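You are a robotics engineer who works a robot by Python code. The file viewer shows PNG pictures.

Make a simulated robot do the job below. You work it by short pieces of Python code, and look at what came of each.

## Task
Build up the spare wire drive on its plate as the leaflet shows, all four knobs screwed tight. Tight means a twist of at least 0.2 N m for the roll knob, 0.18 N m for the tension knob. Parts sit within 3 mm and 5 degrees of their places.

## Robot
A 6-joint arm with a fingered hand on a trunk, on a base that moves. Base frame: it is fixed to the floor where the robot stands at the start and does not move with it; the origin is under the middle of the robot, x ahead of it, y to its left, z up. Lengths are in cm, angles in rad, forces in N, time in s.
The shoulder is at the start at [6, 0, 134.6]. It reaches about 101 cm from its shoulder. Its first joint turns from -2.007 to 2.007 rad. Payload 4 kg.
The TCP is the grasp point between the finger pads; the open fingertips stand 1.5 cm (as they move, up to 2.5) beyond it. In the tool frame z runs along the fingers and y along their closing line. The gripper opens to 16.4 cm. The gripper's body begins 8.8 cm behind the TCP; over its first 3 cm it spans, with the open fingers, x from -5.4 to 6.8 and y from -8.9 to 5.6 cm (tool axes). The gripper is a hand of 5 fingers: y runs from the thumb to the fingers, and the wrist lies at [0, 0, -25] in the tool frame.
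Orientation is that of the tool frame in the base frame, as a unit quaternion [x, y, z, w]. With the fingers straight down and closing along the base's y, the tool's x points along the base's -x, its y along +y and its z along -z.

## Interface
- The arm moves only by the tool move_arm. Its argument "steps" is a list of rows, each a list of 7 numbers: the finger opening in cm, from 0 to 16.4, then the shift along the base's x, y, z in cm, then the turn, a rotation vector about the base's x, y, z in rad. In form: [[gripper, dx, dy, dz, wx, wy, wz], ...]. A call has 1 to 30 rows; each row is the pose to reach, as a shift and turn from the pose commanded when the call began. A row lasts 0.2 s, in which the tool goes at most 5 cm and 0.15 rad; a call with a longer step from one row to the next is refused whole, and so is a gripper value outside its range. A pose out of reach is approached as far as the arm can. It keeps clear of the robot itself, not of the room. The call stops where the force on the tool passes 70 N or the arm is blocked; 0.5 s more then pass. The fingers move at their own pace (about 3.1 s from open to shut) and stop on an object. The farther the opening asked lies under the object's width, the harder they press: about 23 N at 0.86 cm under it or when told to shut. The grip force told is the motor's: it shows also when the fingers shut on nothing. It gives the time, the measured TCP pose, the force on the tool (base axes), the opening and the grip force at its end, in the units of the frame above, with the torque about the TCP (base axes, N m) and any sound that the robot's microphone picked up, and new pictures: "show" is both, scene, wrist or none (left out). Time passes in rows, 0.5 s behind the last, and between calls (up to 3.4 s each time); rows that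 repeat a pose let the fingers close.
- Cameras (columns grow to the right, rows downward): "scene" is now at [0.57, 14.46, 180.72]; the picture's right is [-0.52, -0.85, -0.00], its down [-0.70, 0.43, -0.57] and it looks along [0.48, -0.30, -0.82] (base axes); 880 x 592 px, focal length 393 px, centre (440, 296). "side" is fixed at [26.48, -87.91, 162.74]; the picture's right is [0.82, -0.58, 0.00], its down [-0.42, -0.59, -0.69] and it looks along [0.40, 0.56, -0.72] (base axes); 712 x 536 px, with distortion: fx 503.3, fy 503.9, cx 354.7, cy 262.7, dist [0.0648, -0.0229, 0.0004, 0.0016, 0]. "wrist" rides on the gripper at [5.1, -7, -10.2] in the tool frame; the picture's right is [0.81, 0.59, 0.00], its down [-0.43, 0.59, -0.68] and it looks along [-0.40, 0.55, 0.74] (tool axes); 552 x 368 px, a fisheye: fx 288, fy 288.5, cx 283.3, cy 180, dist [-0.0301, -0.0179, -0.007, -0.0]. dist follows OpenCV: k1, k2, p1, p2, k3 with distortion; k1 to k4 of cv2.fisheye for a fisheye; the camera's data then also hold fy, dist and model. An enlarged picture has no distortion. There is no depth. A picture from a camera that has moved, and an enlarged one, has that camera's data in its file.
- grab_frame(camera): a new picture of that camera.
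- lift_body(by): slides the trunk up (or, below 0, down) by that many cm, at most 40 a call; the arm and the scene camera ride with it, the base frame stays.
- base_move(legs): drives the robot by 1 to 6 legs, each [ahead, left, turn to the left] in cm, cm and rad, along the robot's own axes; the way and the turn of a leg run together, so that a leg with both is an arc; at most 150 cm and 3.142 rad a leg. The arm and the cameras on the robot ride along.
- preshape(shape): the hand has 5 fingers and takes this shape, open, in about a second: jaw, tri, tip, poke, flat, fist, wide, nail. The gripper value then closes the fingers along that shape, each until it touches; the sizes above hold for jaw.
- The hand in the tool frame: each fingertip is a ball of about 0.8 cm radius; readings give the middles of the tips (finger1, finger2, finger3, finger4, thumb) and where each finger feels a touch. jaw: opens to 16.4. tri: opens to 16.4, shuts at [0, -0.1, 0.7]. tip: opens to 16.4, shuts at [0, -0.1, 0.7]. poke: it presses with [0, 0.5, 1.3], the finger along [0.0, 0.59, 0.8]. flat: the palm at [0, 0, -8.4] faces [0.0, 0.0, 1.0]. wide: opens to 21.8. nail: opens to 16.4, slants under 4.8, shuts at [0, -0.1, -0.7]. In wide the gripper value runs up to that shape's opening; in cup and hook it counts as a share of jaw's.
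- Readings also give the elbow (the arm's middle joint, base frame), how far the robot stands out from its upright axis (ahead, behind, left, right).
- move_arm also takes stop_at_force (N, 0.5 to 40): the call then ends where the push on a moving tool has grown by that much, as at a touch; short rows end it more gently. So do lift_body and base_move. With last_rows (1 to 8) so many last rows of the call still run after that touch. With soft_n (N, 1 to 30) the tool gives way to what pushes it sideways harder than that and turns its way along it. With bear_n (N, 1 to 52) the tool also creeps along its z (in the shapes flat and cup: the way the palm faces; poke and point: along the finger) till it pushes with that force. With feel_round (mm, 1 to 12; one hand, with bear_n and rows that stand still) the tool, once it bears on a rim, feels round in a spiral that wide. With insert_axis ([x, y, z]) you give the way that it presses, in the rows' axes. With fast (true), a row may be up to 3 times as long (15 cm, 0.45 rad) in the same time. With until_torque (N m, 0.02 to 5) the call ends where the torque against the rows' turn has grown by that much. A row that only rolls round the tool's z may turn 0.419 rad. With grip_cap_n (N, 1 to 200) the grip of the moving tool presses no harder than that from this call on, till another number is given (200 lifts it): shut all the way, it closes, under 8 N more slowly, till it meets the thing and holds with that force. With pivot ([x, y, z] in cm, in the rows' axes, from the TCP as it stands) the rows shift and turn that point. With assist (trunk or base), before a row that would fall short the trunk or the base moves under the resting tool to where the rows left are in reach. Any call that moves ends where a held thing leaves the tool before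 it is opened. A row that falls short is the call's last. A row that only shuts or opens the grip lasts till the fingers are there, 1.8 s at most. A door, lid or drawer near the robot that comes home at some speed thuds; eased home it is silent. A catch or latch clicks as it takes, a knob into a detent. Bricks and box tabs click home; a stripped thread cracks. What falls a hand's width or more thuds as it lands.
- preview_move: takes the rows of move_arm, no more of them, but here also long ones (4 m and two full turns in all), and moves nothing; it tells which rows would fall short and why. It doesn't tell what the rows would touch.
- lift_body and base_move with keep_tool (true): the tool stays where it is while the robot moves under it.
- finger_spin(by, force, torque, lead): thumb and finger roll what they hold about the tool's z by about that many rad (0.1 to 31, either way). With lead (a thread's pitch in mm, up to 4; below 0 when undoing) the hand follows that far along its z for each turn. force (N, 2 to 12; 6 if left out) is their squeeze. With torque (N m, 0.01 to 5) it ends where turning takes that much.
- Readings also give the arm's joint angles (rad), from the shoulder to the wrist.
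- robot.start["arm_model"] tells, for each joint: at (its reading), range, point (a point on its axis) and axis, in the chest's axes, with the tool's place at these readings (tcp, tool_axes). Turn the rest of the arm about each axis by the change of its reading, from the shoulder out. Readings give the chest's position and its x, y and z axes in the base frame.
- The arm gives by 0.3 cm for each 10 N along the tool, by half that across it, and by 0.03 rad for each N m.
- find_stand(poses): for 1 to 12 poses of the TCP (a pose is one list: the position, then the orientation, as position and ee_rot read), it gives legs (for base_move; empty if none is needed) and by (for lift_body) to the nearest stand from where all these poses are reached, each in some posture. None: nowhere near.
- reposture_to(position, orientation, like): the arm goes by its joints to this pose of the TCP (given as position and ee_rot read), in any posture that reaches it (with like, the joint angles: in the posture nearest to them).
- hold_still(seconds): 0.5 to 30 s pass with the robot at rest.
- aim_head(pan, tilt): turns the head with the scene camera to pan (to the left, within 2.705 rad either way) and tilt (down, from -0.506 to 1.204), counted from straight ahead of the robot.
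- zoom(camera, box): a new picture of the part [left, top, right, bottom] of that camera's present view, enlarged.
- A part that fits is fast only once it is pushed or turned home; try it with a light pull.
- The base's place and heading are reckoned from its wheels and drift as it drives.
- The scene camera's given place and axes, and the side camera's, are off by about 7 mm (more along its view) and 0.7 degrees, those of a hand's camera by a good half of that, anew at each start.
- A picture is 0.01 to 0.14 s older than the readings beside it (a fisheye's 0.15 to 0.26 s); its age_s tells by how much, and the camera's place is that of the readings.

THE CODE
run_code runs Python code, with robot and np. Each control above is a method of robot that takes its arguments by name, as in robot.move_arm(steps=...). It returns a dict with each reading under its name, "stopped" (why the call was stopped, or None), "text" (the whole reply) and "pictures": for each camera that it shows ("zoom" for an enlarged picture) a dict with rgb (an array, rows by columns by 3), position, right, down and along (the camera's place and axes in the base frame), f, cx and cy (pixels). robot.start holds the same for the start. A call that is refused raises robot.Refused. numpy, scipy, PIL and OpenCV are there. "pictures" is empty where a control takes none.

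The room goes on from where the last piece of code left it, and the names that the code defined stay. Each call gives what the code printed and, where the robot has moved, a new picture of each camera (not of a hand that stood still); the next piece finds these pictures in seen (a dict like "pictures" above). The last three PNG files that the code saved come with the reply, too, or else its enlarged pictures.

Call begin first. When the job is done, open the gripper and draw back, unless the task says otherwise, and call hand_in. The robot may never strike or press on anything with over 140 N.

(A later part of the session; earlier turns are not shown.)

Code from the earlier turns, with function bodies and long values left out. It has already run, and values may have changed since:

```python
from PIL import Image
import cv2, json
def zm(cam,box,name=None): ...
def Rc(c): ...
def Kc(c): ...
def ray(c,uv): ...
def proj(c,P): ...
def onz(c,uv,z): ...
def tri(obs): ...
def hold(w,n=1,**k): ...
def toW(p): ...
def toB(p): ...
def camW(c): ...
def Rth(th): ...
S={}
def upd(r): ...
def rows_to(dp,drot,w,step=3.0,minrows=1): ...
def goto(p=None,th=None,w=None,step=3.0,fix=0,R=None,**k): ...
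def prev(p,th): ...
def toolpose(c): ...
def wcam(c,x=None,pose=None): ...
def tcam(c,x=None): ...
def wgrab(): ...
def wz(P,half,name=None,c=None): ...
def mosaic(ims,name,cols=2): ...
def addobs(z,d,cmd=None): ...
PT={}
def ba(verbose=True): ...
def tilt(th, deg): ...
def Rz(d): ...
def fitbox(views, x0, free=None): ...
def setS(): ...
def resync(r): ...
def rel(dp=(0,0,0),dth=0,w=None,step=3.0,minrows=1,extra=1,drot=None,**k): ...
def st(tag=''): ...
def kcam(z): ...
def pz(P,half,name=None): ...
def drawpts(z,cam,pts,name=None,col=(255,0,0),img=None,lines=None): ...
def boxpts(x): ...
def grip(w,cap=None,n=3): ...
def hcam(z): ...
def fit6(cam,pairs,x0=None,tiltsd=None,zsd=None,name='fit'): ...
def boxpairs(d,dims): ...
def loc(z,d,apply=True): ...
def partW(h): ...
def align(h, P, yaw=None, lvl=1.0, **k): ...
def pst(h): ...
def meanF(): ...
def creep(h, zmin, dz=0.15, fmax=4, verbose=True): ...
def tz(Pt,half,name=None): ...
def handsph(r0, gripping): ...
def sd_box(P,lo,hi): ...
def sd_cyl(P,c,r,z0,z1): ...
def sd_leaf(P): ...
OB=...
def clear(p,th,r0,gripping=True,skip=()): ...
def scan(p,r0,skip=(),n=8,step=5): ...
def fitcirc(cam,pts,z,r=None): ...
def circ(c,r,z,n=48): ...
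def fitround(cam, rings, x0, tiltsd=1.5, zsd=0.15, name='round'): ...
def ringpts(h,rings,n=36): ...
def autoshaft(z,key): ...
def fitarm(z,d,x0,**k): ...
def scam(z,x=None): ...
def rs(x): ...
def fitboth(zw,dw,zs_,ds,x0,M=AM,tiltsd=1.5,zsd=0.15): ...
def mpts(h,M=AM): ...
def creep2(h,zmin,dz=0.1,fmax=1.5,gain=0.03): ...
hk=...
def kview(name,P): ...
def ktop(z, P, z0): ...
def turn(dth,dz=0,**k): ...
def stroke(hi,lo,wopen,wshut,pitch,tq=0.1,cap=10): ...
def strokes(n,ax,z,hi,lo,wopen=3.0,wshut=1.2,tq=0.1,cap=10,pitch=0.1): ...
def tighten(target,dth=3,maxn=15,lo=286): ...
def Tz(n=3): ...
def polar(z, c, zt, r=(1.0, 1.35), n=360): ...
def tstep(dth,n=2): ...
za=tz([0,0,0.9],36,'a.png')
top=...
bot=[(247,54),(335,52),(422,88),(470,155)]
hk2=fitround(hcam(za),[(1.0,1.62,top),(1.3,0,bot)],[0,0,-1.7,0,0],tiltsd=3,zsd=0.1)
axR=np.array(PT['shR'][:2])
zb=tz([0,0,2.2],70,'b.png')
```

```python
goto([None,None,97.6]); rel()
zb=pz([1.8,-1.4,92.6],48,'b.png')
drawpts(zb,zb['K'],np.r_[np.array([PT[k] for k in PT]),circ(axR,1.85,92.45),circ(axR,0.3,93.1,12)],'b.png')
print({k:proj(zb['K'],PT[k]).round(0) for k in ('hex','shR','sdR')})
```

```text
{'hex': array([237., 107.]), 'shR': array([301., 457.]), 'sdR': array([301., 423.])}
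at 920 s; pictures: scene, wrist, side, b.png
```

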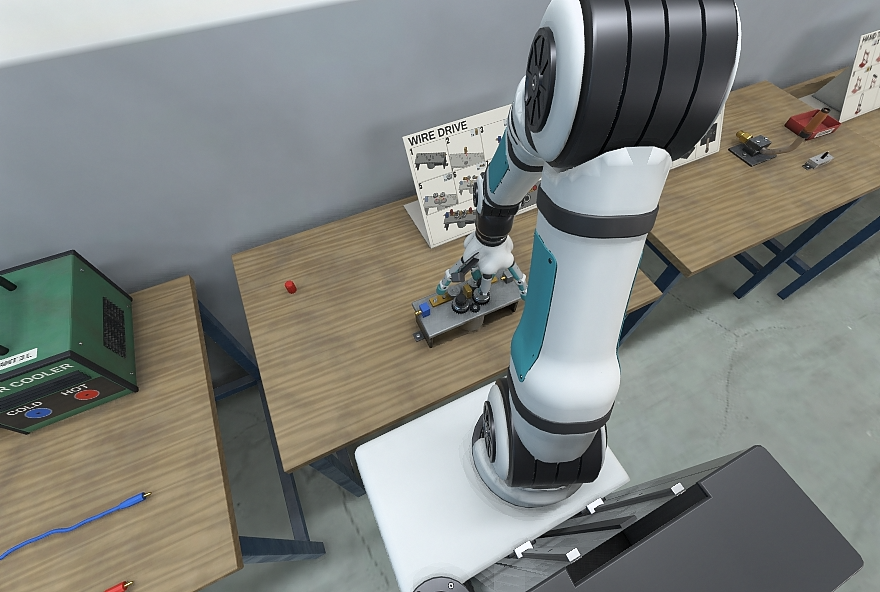

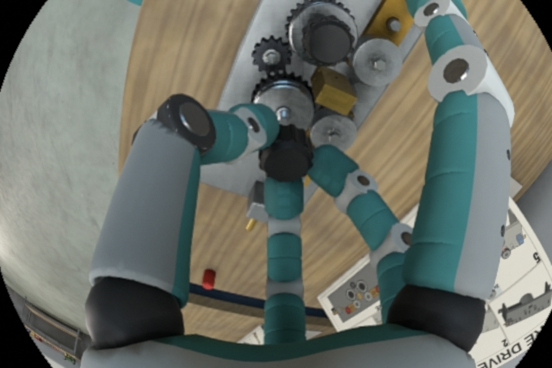

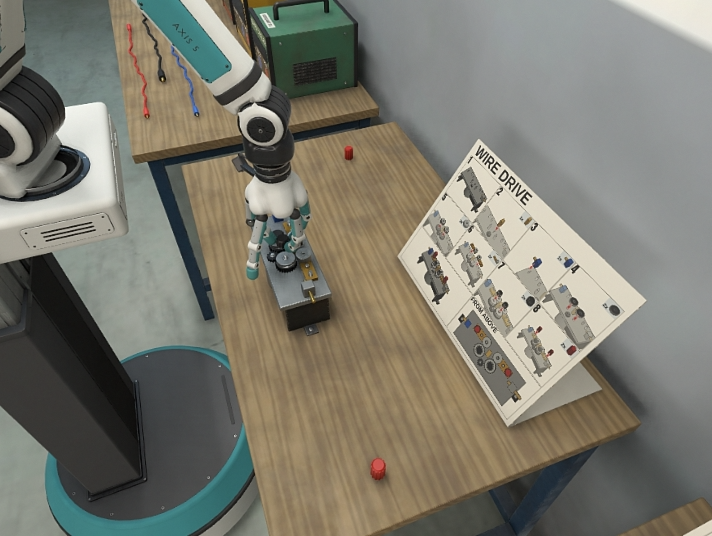

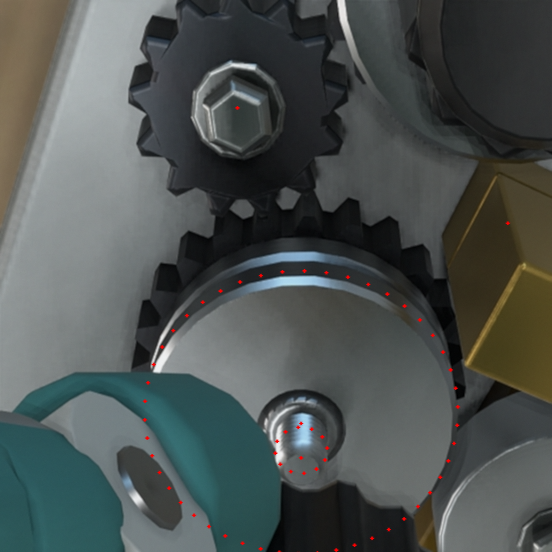

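```python
loc(zb,{'hex':(237,120),'shR':(302,471)})
align(hk2,[axR[0],axR[1],95.7],lvl=0.7); rel()
zb=pz([1.8,-1.4,92.6],48,'b.png')
drawpts(zb,zb['K'],np.r_[np.array([PT[k] for k in PT]),circ(axR,1.85,92.45),circ(axR,0.3,93.1,12)],'b.png')
print({k:proj(zb['K'],PT[k]).round(0) for k in ('hex','shR','sdR')}); st(); print(partW(hk2))
```

```text
loc dp [-0.076 -0.045 -0.14 ] deg [ 0.013  0.012 -0.033] rms 0.48
{'hex': array([234., 104.]), 'shR': array([301., 459.]), 'sdR': array([300., 425.])}
 p [ 3.28 -0.65 97.32] meas [ 3.34 -0.58 97.44] th 239.86 tilt [-1.37  0.15] w 2.03 gf 8.4 F [ 0.5  0.3 -1.3] T [ 0.01 -0.03 -0.01] stop None t 920.9 {'mean force': [0.5, -0.3, -0.2], 'touch': [None, [0.67, 1.09, 0.75], [-0.62, 1.01, 0.73], None, [0.12, -1.31, 0.74]]}
(array([ 3.17 , -0.526, 95.706]), array([[ 0.865,  0.502, -0.01 ],
       [-0.502,  0.865,  0.001],
       [ 0.009,  0.004,  1.   ]]))
at 921 s; pictures: scene, wrist, side, b.png
```

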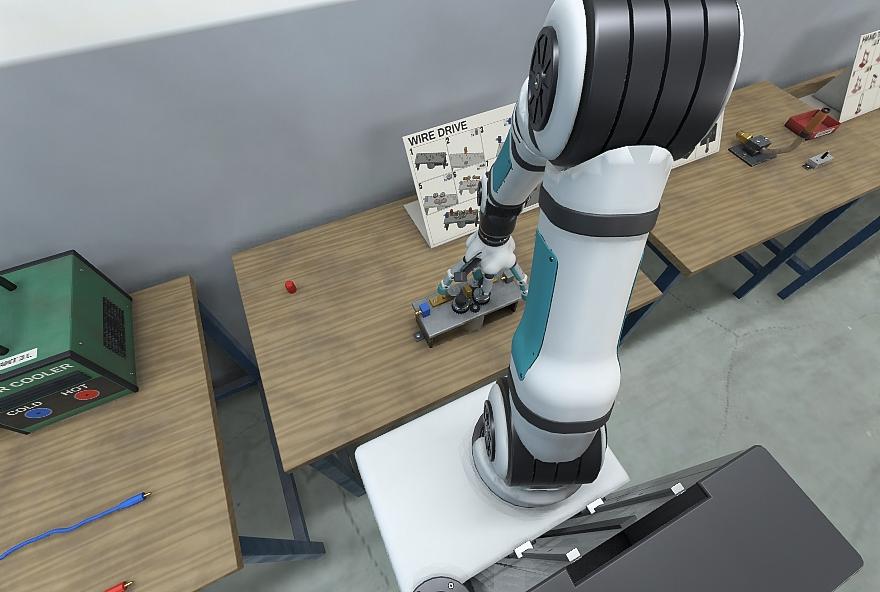

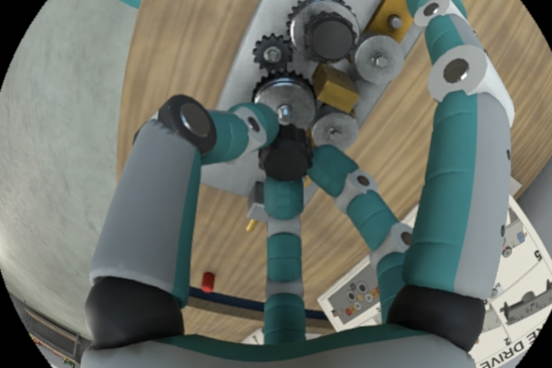

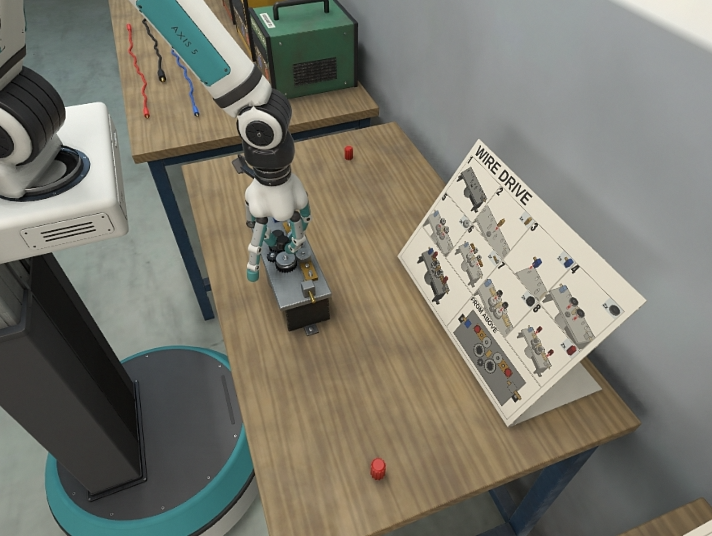

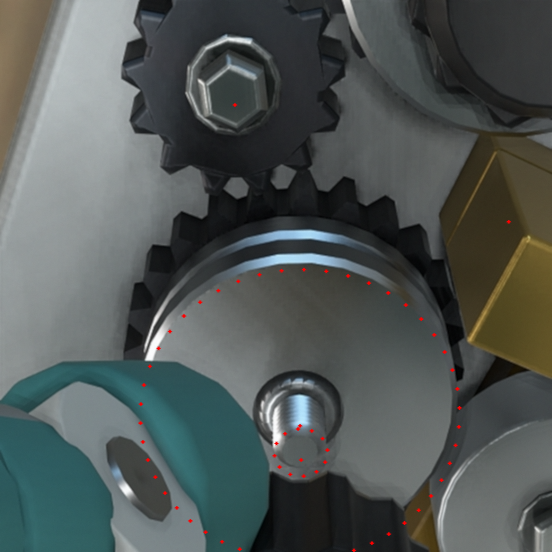

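```python
p0=S['p'].copy()
loc(zb,{'hex':(232,94),'shR':(299,449)}); print(p0,S['p'],zb['pose'][0], partW(hk2)[0])
```

```text
loc dp [0.069 0.051 0.077] deg [ 0.018 -0.002 -0.026] rms 0.27
[ 3.279 -0.645 97.317] [ 3.348 -0.594 97.394] [ 3.279 -0.645 97.317] [ 3.239 -0.474 95.782]
at 921 s; pictures: none, as the robot has not moved
```

```python
align(hk2,[axR[0],axR[1],93.7],lvl=0.0); rel()
zb=pz([1.2,-1.8,92.4],48,'b.png')
drawpts(zb,zb['K'],np.r_[np.array([PT[k] for k in PT]),circ(axR,1.85,92.45),ringpts(np.r_[partW(hk2)[0],0,0,0],[(1.3,0)])],'b.png')
print({k:proj(zb['K'],PT[k]).round(0) for k in ('hex','shR','sdR')}); st(); print(partW(hk2)[0])
zs=zm('side',[265,235,310,275],'a.png')
```

```text
{'hex': array([244., 163.]), 'shR': array([318., 551.]), 'sdR': array([317., 510.])}
 p [ 3.27 -0.65 95.31] meas [ 3.29 -0.76 95.38] th 239.84 tilt [-1.35  0.17] w 2.03 gf 8.5 F [-0.   0.1 -0.6] T [-0.01 -0.01 -0.02] stop None t 922.6 {'mean force': [-0.3, 0.1, 0.1], 'touch': [None, [0.67, 1.03, 0.7], [-0.56, 1.01, 0.72], None, [0.12, -1.22, 0.68]]}
[ 3.166 -0.534 93.703]
at 923 s; pictures: scene, wrist, side, b.png, a.png
```

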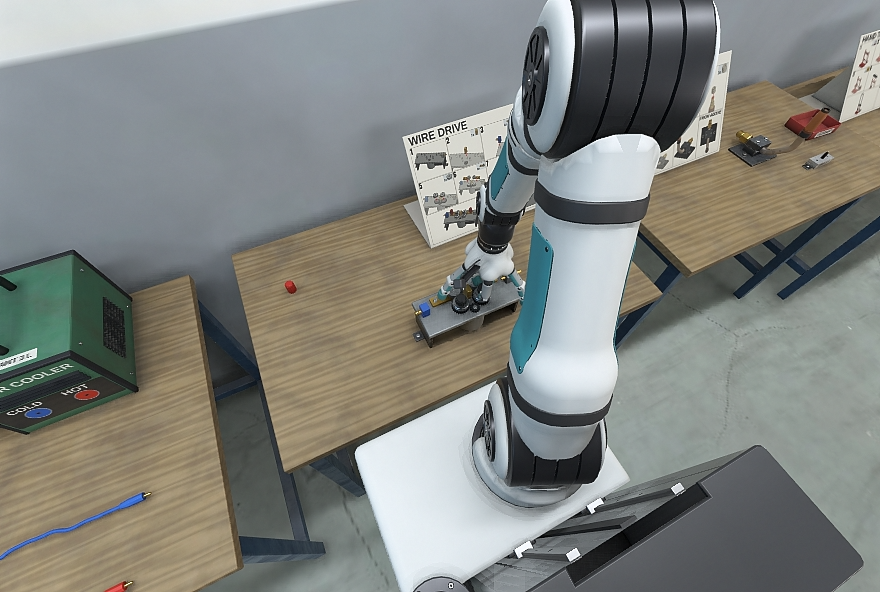

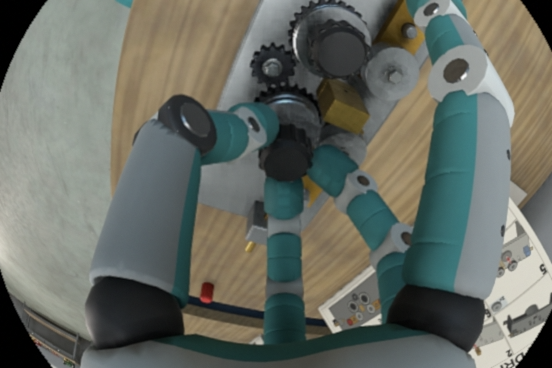

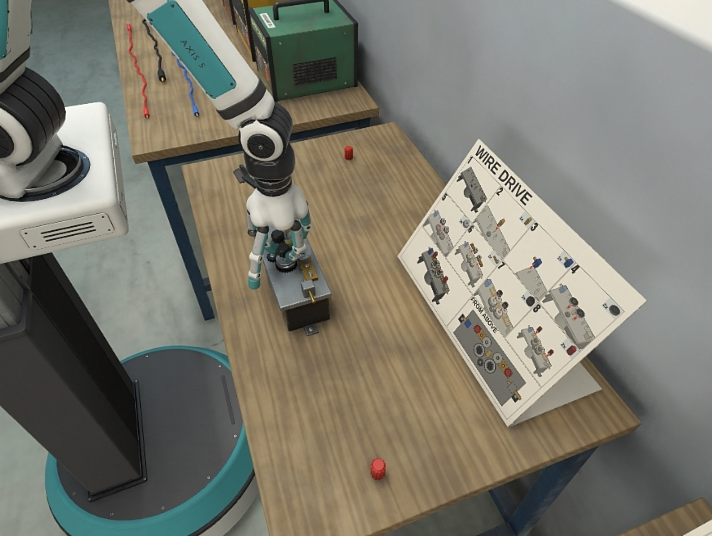

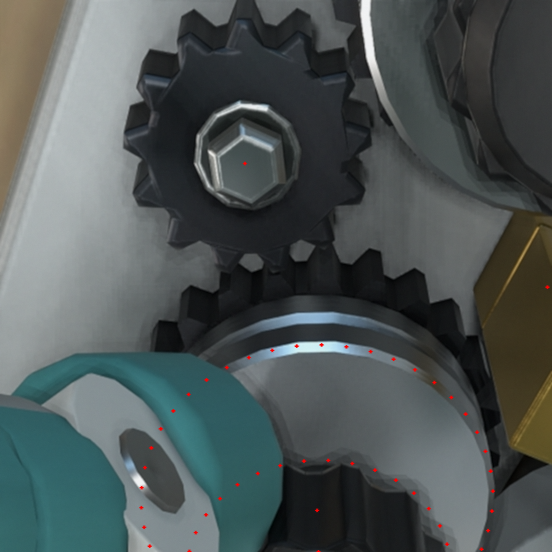

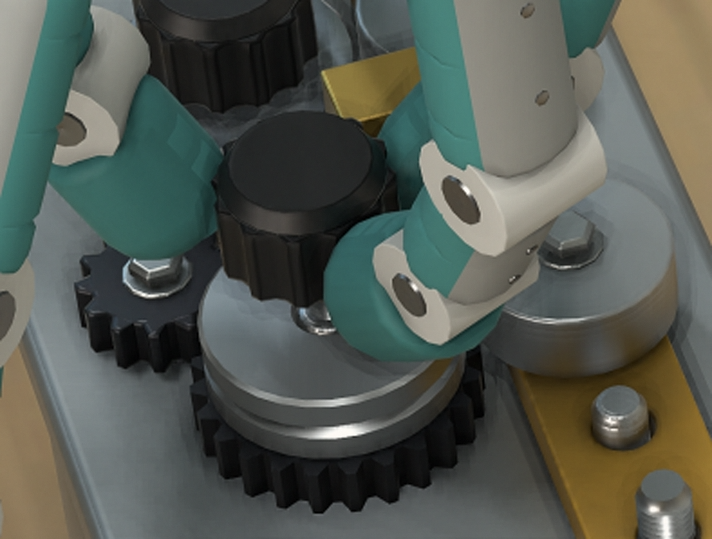

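```python
print(onz(scam(zs),(302,160),95.32), partW(hk2)[0]+1.62*partW(hk2)[1][:,2])
loc(zb,{'hex':(245.5,168)})
align(hk2,[axR[0],axR[1],93.45],lvl=0.0)
print(creep2(hk2,92.85,dz=0.08,fmax=3.0))
```

```text
[ 3.038 -0.59  95.32 ] [ 3.149 -0.533 95.323]
loc dp [-0.034 -0.026 -0.014] deg [-0.003  0.003  0.   ] rms 0.04
part [ 3.17 -0.53 93.38] F [-0.1 -0.1  0.1] T [-0.02 -0.01  0.01] w 2.04  
part [ 3.16 -0.52 93.29] F [ 0.1 -0.1  0.3] T [0.01 0.   0.04] w 2.05  
part [ 3.16 -0.52 93.21] F [ 0.3 -0.2 -0.2] T [ 0.01 -0.02 -0.02] w 2.05  
part [ 3.17 -0.52 93.14] F [-0.2 -0.1  0.1] T [ 0.02 -0.   -0.02] w 2.02  
part [ 3.17 -0.52 93.06] F [0.7 0.6 0.1] T [ 0.04 -0.02  0.  ] w 2.02  
part [ 3.19 -0.51 92.99] F [ 0.   0.8 -0.1] T [ 0.02 -0.01 -0.01] w 2.02  
part [ 3.19 -0.48 92.91] F [-1.2  0.  -0.6] T [-0.01 -0.   -0.01] w 2.02  
part [ 3.16 -0.47 92.86] F [0.8 0.1 0.8] T [ 0.02 -0.    0.02] w 2.07  
False
at 933 s; pictures: scene, wrist, side
```

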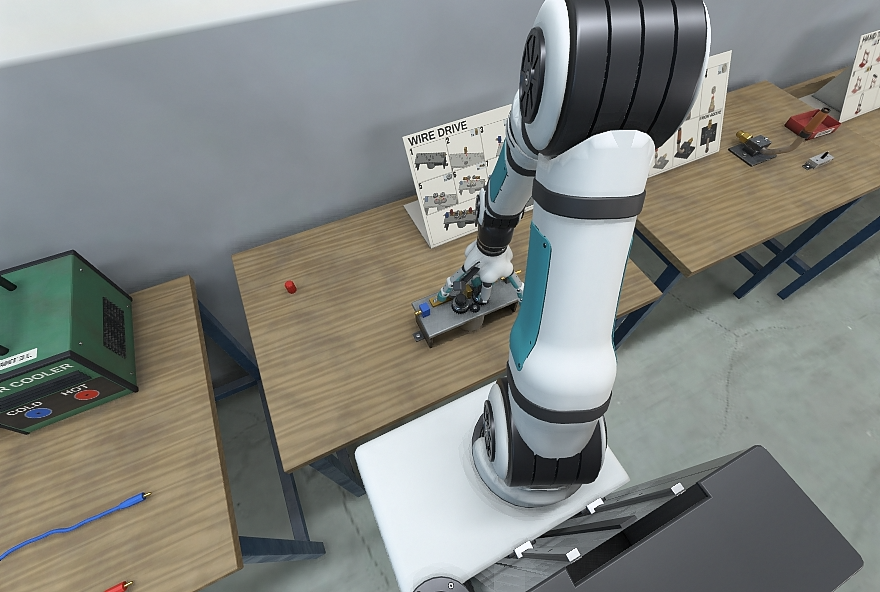

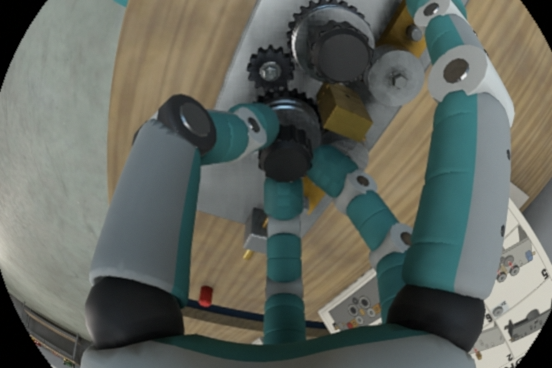

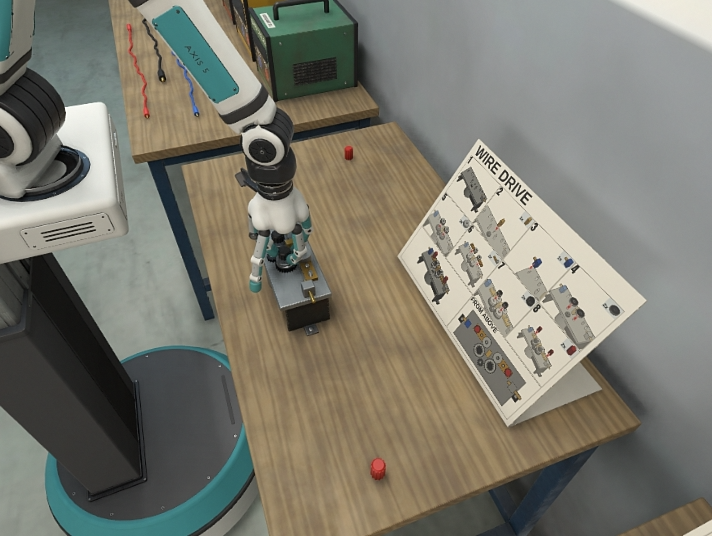

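```python
zs0=zm('side',[265,235,310,275],'b.png')
print(creep2(hk2,92.6,dz=0.06,fmax=2.8))
zs=zm('side',[265,235,310,275],'a.png')
```

```text
part [ 3.16 -0.46 92.81] F [ 0.9 -0.1  1.3] T [-0.01 -0.02  0.01] w 2.11  
part [ 3.19 -0.47 92.75] F [0.2 0.9 3.7] T [ 0.01 -0.02 -0.01] w 1.98  
True
at 935 s; pictures: scene, wrist, side, b.png, a.png
```

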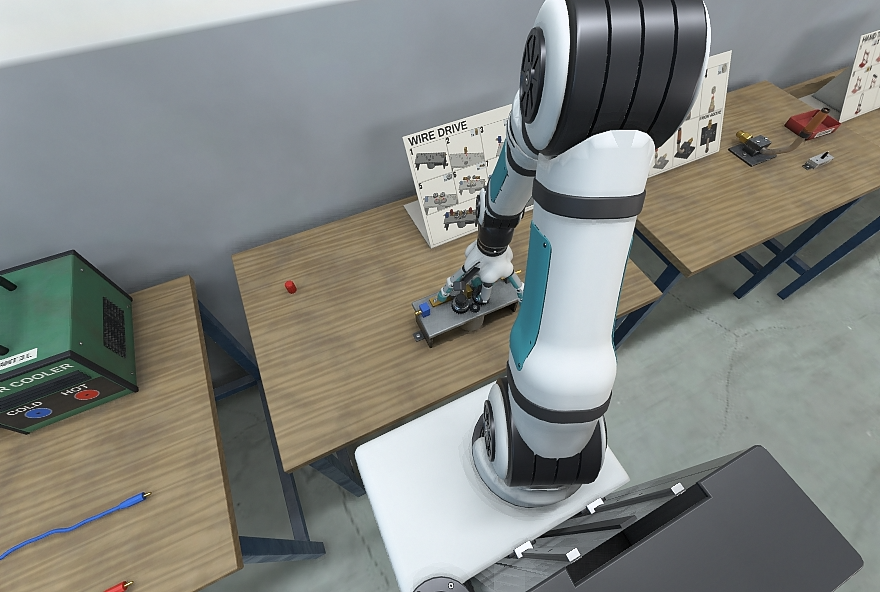

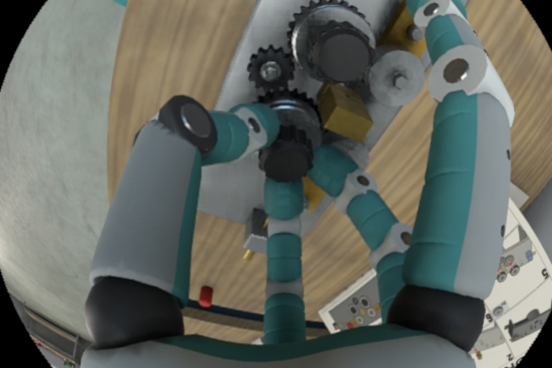

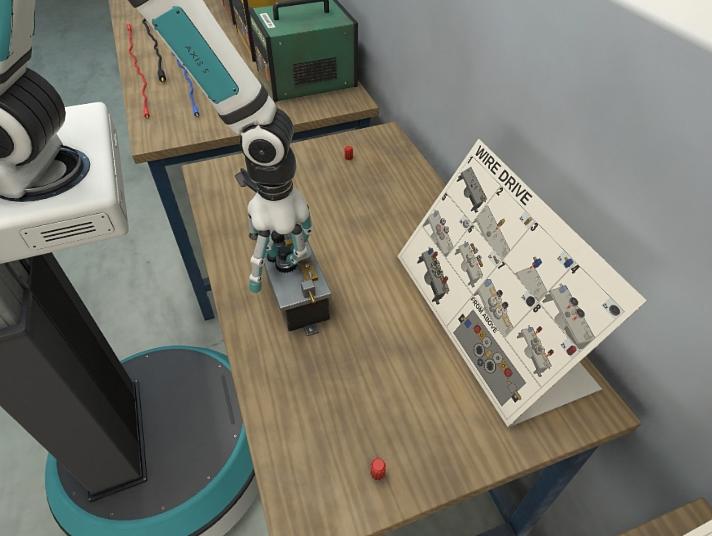

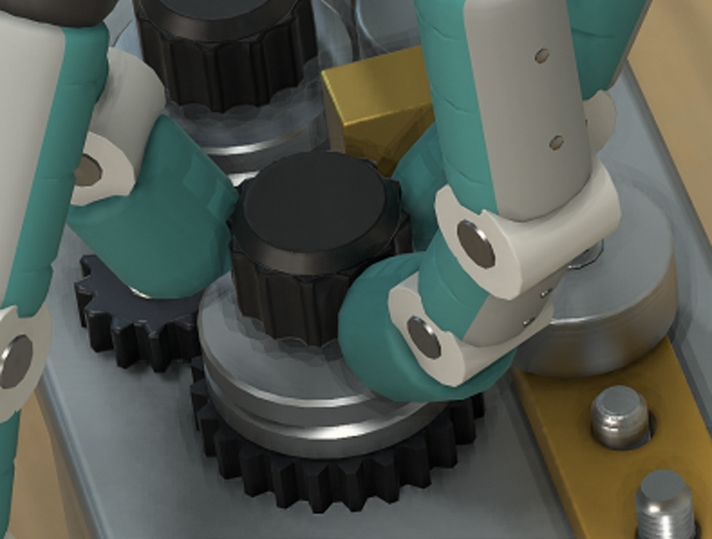

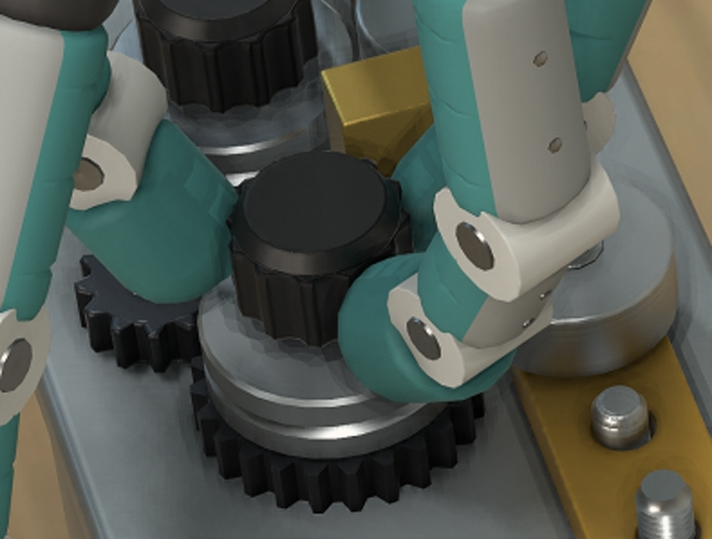

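```python
for zz in(94.4,94.5,94.6): print(onz(scam(zs),(315,201),zz))
def turnax(dth,c,dz=0,**k):
    d=S['p']-np.r_[c[:2],S['p'][2]]; dp=Rz(dth)@d-d+[0,0,dz]
    return rel(dp,dth=dth,minrows=int(np.ceil(abs(dth)/6)),extra=3,**k)
c=partW(hk2)[0]
for i in range(4):
    r=turnax(-11,c); print('th %.0f'%S['th'],'F',meanF().round(1),'T',S['T'].round(2),'w',S['w'],r.get('heard',''),r['stopped'] or '')
    if abs(S['T'][2])>0.12: break
zs1=zm('side',[265,235,310,275],'b.png')
for i in range(5):
    r=rel([0,0,0.07],extra=4); print('pull z %.2f'%S['p'][2],meanF().round(1),S['w'])
    if meanF()[2]<-2: break
zs=zm('side',[265,235,310,275],'a.png')
```

```text
[ 2.968 -0.484 94.4  ]
[ 3.068 -0.501 94.5  ]
[ 3.167 -0.518 94.6  ]
th 229 F [ 0.9 -0.6  4.4] T [ 0.05 -0.02  0.02] w 2.07  
th 218 F [0.1 0.7 2.5] T [ 0.01 -0.03  0.04] w 2.06  
th 207 F [1.  0.1 3. ] T [ 0.03 -0.04 -0.01] w 2.06  
th 196 F [ 1.5 -0.7  3.8] T [ 0.   -0.04  0.03] w 2.07  
pull z 94.43 [ 2.  -0.5  2.5] 2.07
pull z 94.50 [ 2.2 -0.4  0.1] 2.06
pull z 94.56 [ 2.4 -0.4  0.3] 2.05
pull z 94.63 [ 2.5 -0.2 -2.8] 2.02
at 947 s; pictures: scene, wrist, side, b.png, a.png
```

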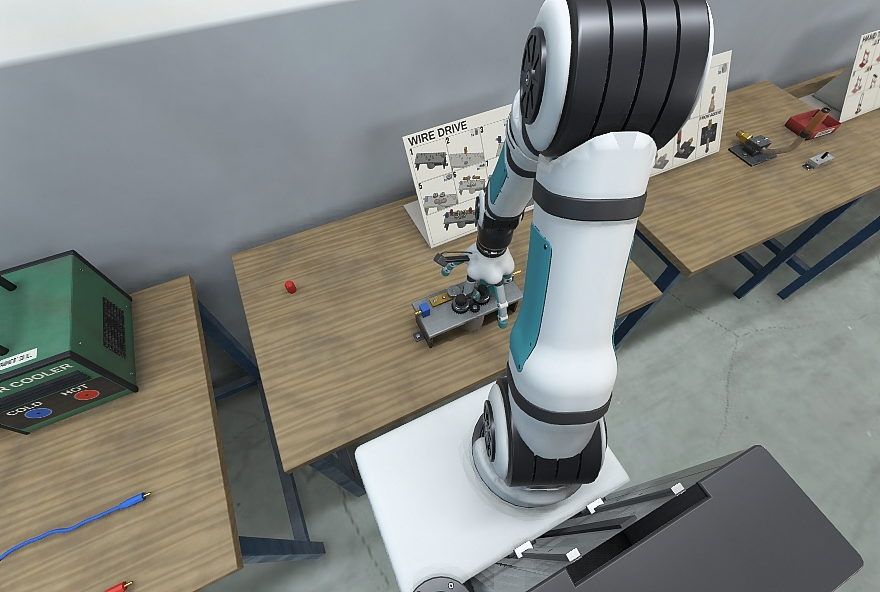

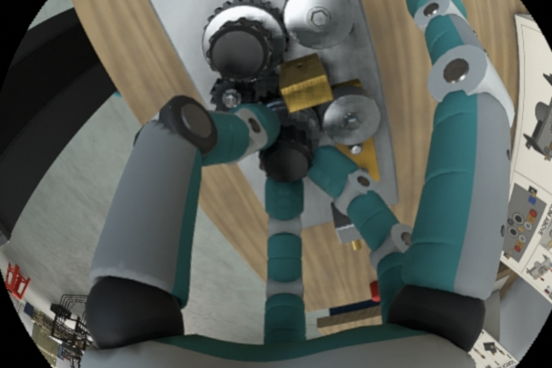

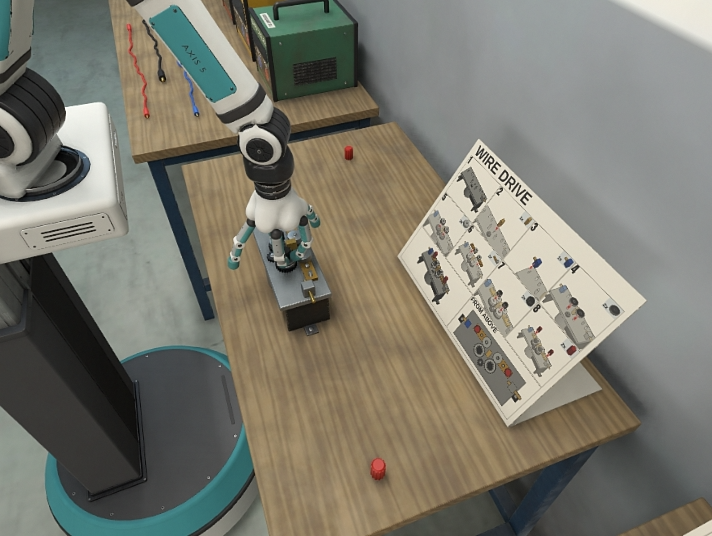

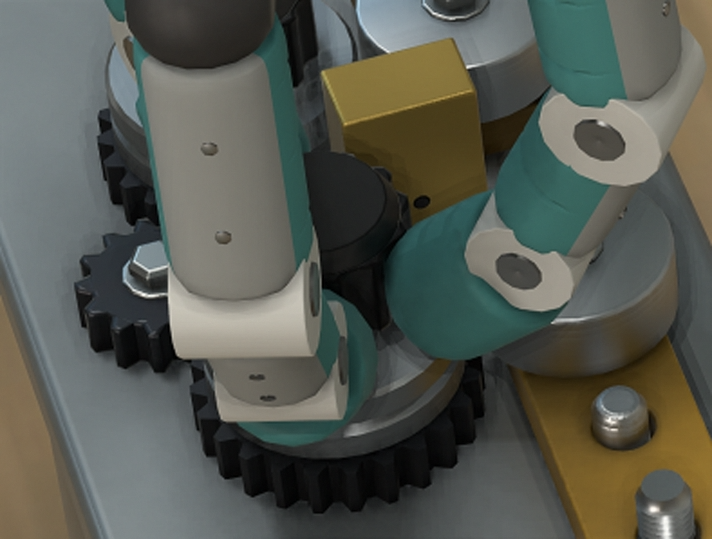

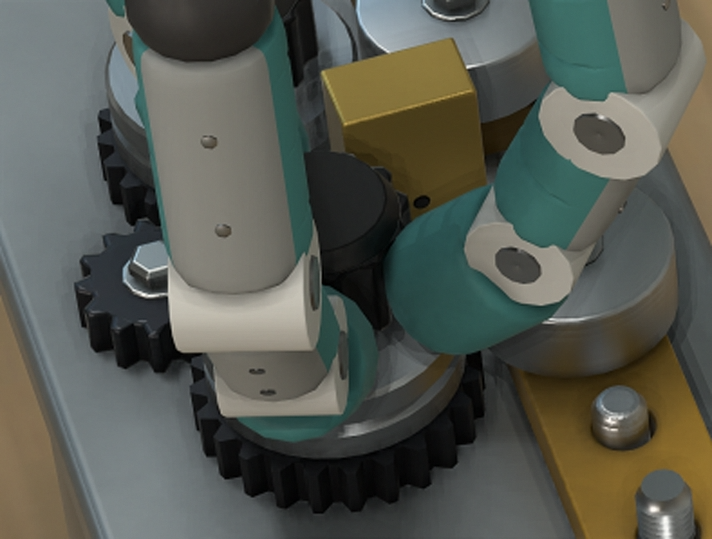

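```python
rel([0,0,-0.1]); grip(3.0,n=3)
goto([axR[0],axR[1],94.55],235,stop_at_force=6); rel(); st()
zR0=zm('side',[265,235,310,275],'a.png')
NR=44
s=strokes(6,axR,94.52,253,191); print(s)
if not s:
    NR+=6*62; goto([axR[0],axR[1],94.5],235); rel()
zR1=zm('side',[265,235,310,275],'b.png')
```

```text
p [ 3.15 -0.53 94.56] meas [ 3.08 -0.52 94.64] th 235.06 tilt [ 0.01 -0.01] w 2.93 gf 0.1 F [-0.1  0.8 -0.7] T [-0.02 -0.03 -0.01] stop None t 951.6 {'mean force': [0.2, 0.2, -0.1]}
z 94.50 meas [ 3.15 -0.39 94.51] turned 62 w 2.08 2.09 gf 8.2 F0 [ 0.1 -0.   0.2] F1 [ 0.3  1.4 -0. ] Tz 0.02  
z 94.48 meas [ 3.16 -0.4  94.43] turned 62 w 2.31 2.27 gf 7.3 F0 [0.2 0.3 0.3] F1 [-0.7  1.4 -0.3] Tz 0.04  
z 94.50 meas [ 3.04 -0.46 94.48] turned 62 w 2.19 2.24 gf 9.9 F0 [-0.   1.   0.5] F1 [-0.4  3.2 -0.1] Tz 0.0  
z 94.52 meas [ 3.21 -0.49 94.55] turned 62 w 2.37 2.4 gf 10.0 F0 [-0.2  0.6  0.2] F1 [2.2 1.  0.5] Tz 0.03  
z 94.54 meas [ 3.16 -0.56 94.57] turned 62 w 2.32 2.16 gf 9.3 F0 [0.5 0.3 0.3] F1 [ 1.9  2.5 -0.5] Tz -0.02  
z 94.50 meas [ 3.24 -0.49 94.49] turned 62 w 2.48 2.39 gf 6.9 F0 [-0.2  0.5  0.2] F1 [1.1 1.2 0.1] Tz 0.04  
None
at 1001 s; pictures: scene, wrist, side, a.png, b.png
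```

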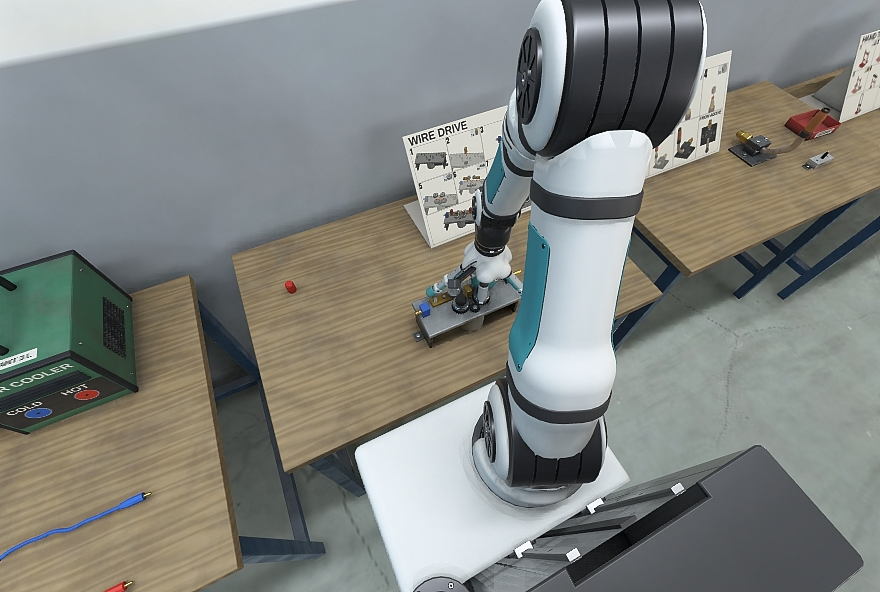

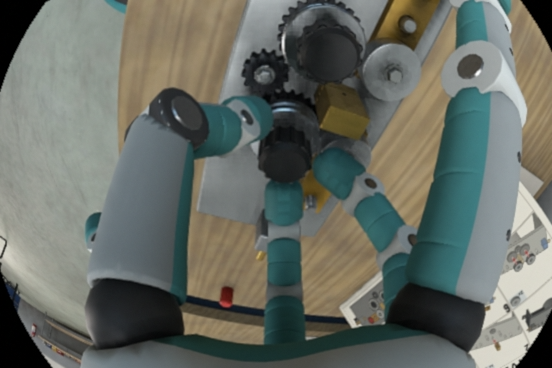

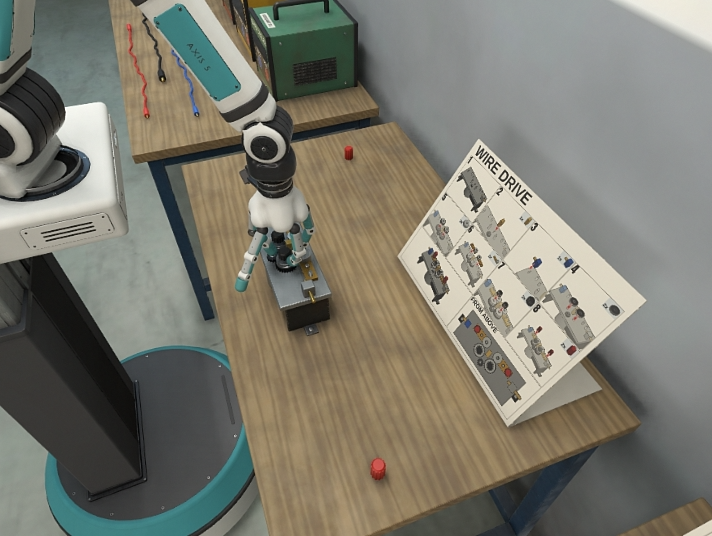

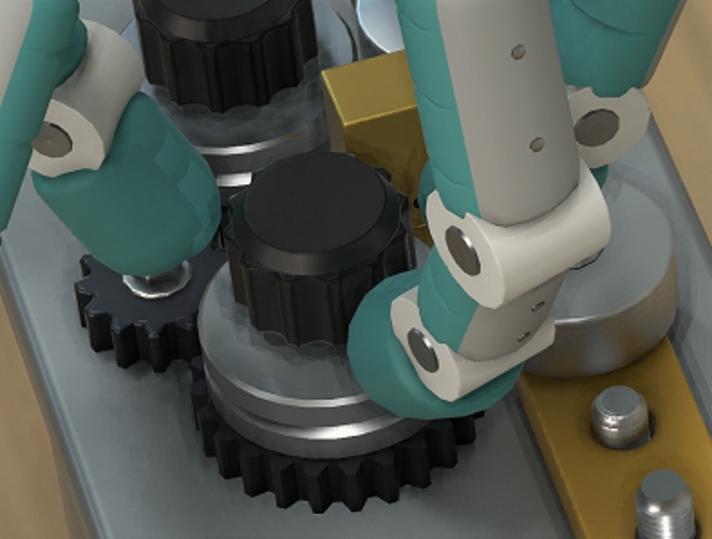

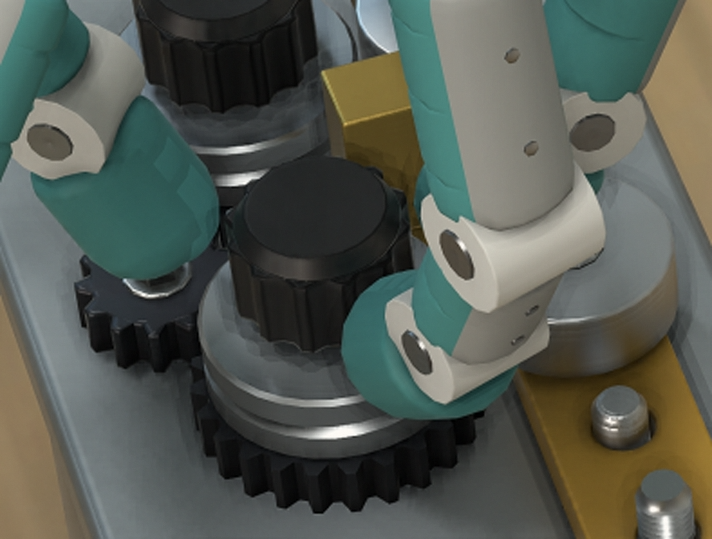

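```python
s=strokes(6,axR,94.44,253,191); print(s)
if not s: s=strokes(6,axR,94.36,253,191); print(s)
if not s: s=strokes(6,axR,94.3,253,191); print(s)
if not s: goto([axR[0],axR[1],94.3],235); rel()
st()
zR2=zm('side',[265,235,310,275],'b.png')
```

```text
z 94.40 meas [ 3.24 -0.59 94.32] turned 62 w 2.02 2.21 gf 10.5 F0 [-0.3  0.1  0.1] F1 [0.3 1.2 0.4] Tz 0.0  
z 94.43 meas [ 3.12 -0.44 94.43] turned 62 w 2.06 2.11 gf 10.3 F0 [0.5 0.4 0.3] F1 [ 2.   0.2 -0.1] Tz 0.01  
z 94.42 meas [ 3.15 -0.48 94.39] turned 62 w 2.23 2.29 gf 10.3 F0 [-0.   0.6  0.2] F1 [ 0.5  0.6 -0.1] Tz 0.04  
z 94.45 meas [ 3.22 -0.54 94.5 ] turned 62 w 2.12 2.18 gf 9.9 F0 [0.5 0.  0.5] F1 [ 2.2 -0.4  1.6] Tz 0.05  
z 94.45 meas [ 3.21 -0.54 94.48] turned 62 w 2.2 2.15 gf 10.0 F0 [ 0.5  0.3 -0.1] F1 [1.4 0.8 0. ] Tz 0.05  
z 94.39 meas [ 3.25 -0.56 94.39] turned 62 w 2.24 2.32 gf 6.8 F0 [1.  0.8 0. ] F1 [0.8 0.4 0.2] Tz 0.04  
None
z 94.35 meas [ 3.1  -0.41 94.33] turned 62 w 2.2 2.21 gf 9.2 F0 [0.5 0.5 0.2] F1 [ 2.6 -0.2  0.1] Tz 0.02  
z 94.38 meas [ 3.1  -0.46 94.44] turned 62 w 2.35 2.34 gf 9.6 F0 [0.6 0.7 0.1] F1 [3.1 0.9 0.3] Tz 0.05  
z 94.33 meas [ 3.23 -0.41 94.26] turned 62 w 2.4 2.32 gf 10.2 F0 [0.1 0.8 0. ] F1 [ 0.8  3.3 -0.3] Tz -0.02  
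z 94.29 meas [ 3.16 -0.56 94.2 ] turned 62 w 2.03 2.03 gf 6.8 F0 [0.2 0.5 0.4] F1 [-0.9  2.  -0.1] Tz 0.04  
z 94.35 meas [ 3.15 -0.49 94.36] turned 62 w 1.94 1.94 gf 10.0 F0 [ 0.1  0.3 -0.1] F1 [1.9 0.9 0.1] Tz 0.01  
z 94.28 meas [ 3.28 -0.44 94.19] turned 62 w 1.93 1.93 gf 10.0 F0 [ 0.  -0.4  0. ] F1 [-0.5  1.2 -0.1] Tz 0.03  
None
z 94.30 meas [ 3.2  -0.56 94.3 ] turned 62 w 2.2 2.21 gf 9.7 F0 [0.1 0.7 0.2] F1 [2.1 0.2 0. ] Tz -0.01  
z 94.27 meas [ 3.11 -0.47 94.16] turned 62 w 2.15 2.18 gf 10.1 F0 [0.6 0.  0.2] F1 [ 0.8  1.1 -0.3] Tz 0.02  
z 94.26 meas [ 3.21 -0.47 94.27] turned 62 w 2.29 2.29 gf 10.4 F0 [0.3 0.4 0.2] F1 [-0.5  1.7  0.3] Tz 0.03  
z 94.29 meas [ 3.17 -0.36 94.35] turned 62 w 2.2 2.23 gf 10.8 F0 [0.2 0.6 0. ] F1 [ 2.1  0.5 -0.2] Tz 0.04  
z 94.30 meas [ 3.21 -0.43 94.31] turned 62 w 2.26 2.3 gf 10.4 F0 [-0.   0.3 -0.1] F1 [0.3 0.9 0. ] Tz 0.0  
z 94.31 meas [ 3.16 -0.66 94.31] turned 57 w 2.14 2.01 gf 9.6 F0 [0.5 1.5 0. ] F1 [0.6 1.3 0.4] Tz 0.1  stopped in row 9: the torque grew by the amount asked; the commanded pose is now the measured one
stopped in row 9: the torque grew by the amount asked; the commanded pose is now the measured one
 p [ 3.16 -0.66 94.31] meas [ 3.16 -0.66 94.31] th 196.13 tilt [ 0.03 -0.11] w 2.01 gf 9.6 F [0.6 1.3 0.4] T [-0.02  0.06  0.1 ] stop stopped in row 9: the torque grew by the amount asked; the commanded pose is now the measured one t 1137.3 {'touch': [None, [0.83, 0.97, 0.74], [-0.73, 1.04, 0.72], None, [0.1, -1.23, 0.57]], 'stopped in row 9': 'the torque grew by the amount asked; the commanded pose is now the measured one'}
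at 1137 s; pictures: scene, wrist, side, b.png
```

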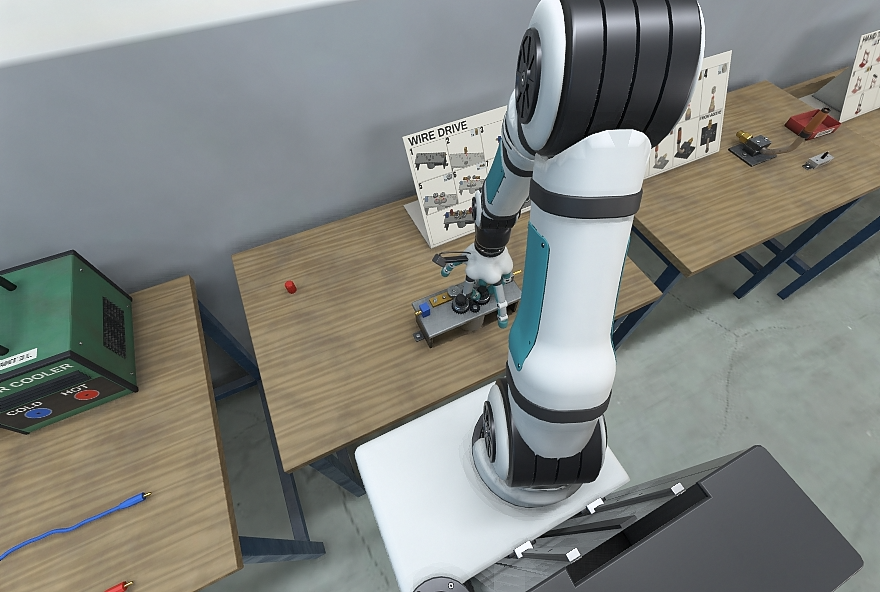

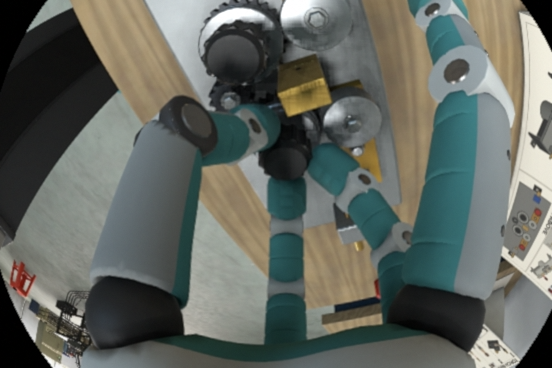

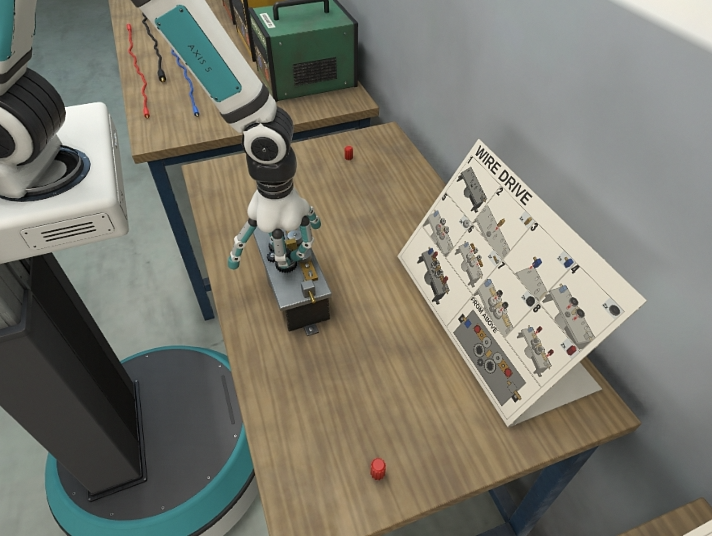

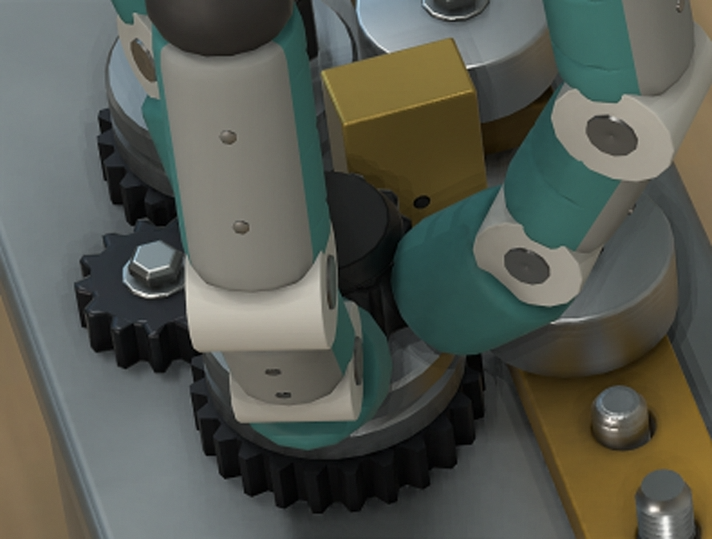

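```python
grip(3.0,n=3); goto([axR[0],axR[1],94.32],240,stop_at_force=6); rel()
zR2=zm('side',[265,235,310,275],'b.png')
goto([axR[0],axR[1],94.32],252,stop_at_force=6)
grip(1.0,cap=18,n=4); st()
ims=[]
for i in range(18):
    t,bad=tstep(3,n=1)
    ims.append(cv2.resize((np.clip(tz([0,0,1.0],32)['rgb']*2.2,0,255)).astype(np.uint8),(240,240)))
    if bad or t>0.31: break
while len(ims)%6: ims.append(ims[0]*0)
Image.fromarray(np.vstack([np.hstack(ims[i:i+6]) for i in range(0,len(ims),6)])).save('a.png')
```

```text
p [ 3.17 -0.54 94.34] meas [ 3.31 -0.57 94.23] th 251.95 tilt [ 0.05 -0.06] w 2.16 gf 17.7 F [ 1.3 -0.6 -0.3] T [-0.02  0.01  0.05] stop None t 1144.3 {'mean force': [0.6, -0.2, 0.3], 'touch': [None, [0.78, 1.02, 0.6], [-0.68, 1.08, 0.54], None, [0.08, -1.38, 0.62]]}
th 249.0 Tz [0.05 0.05] F [-0.  -1.1  0.1] w 2.16 gf 17.8 -xx-x [] 
th 246.1 Tz [0.07 0.05] F [-0.3 -0.2 -0.1] w 2.17 gf 17.7 -xx-x [] 
th 243.1 Tz [0.11 0.15] F [-1.5 -1.3 -0.1] w 2.15 gf 18.3 -xx-x [] 
th 240.1 Tz [0.14 0.17] F [-2.5 -1.  -0.2] w 2.12 gf 18.3 -xx-x [] 
th 237.2 Tz [0.2  0.17] F [-1.6  1.  -0.2] w 2.19 gf 18.0 -xx-x [] 
th 234.2 Tz [0.23 0.22] F [ 0.3  2.1 -0.1] w 2.19 gf 17.8 -xx-x [] 
th 231.3 Tz [0.24 0.24] F [0.1 1.8 0.1] w 2.18 gf 18.0 -xx-x [] 
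th 228.3 Tz [0.33 0.31] F [ 0.5  0.8 -0.2] w 2.18 gf 17.9 -xx-x []
at 1160 s; pictures: scene, wrist, side, b.png, a.png
```

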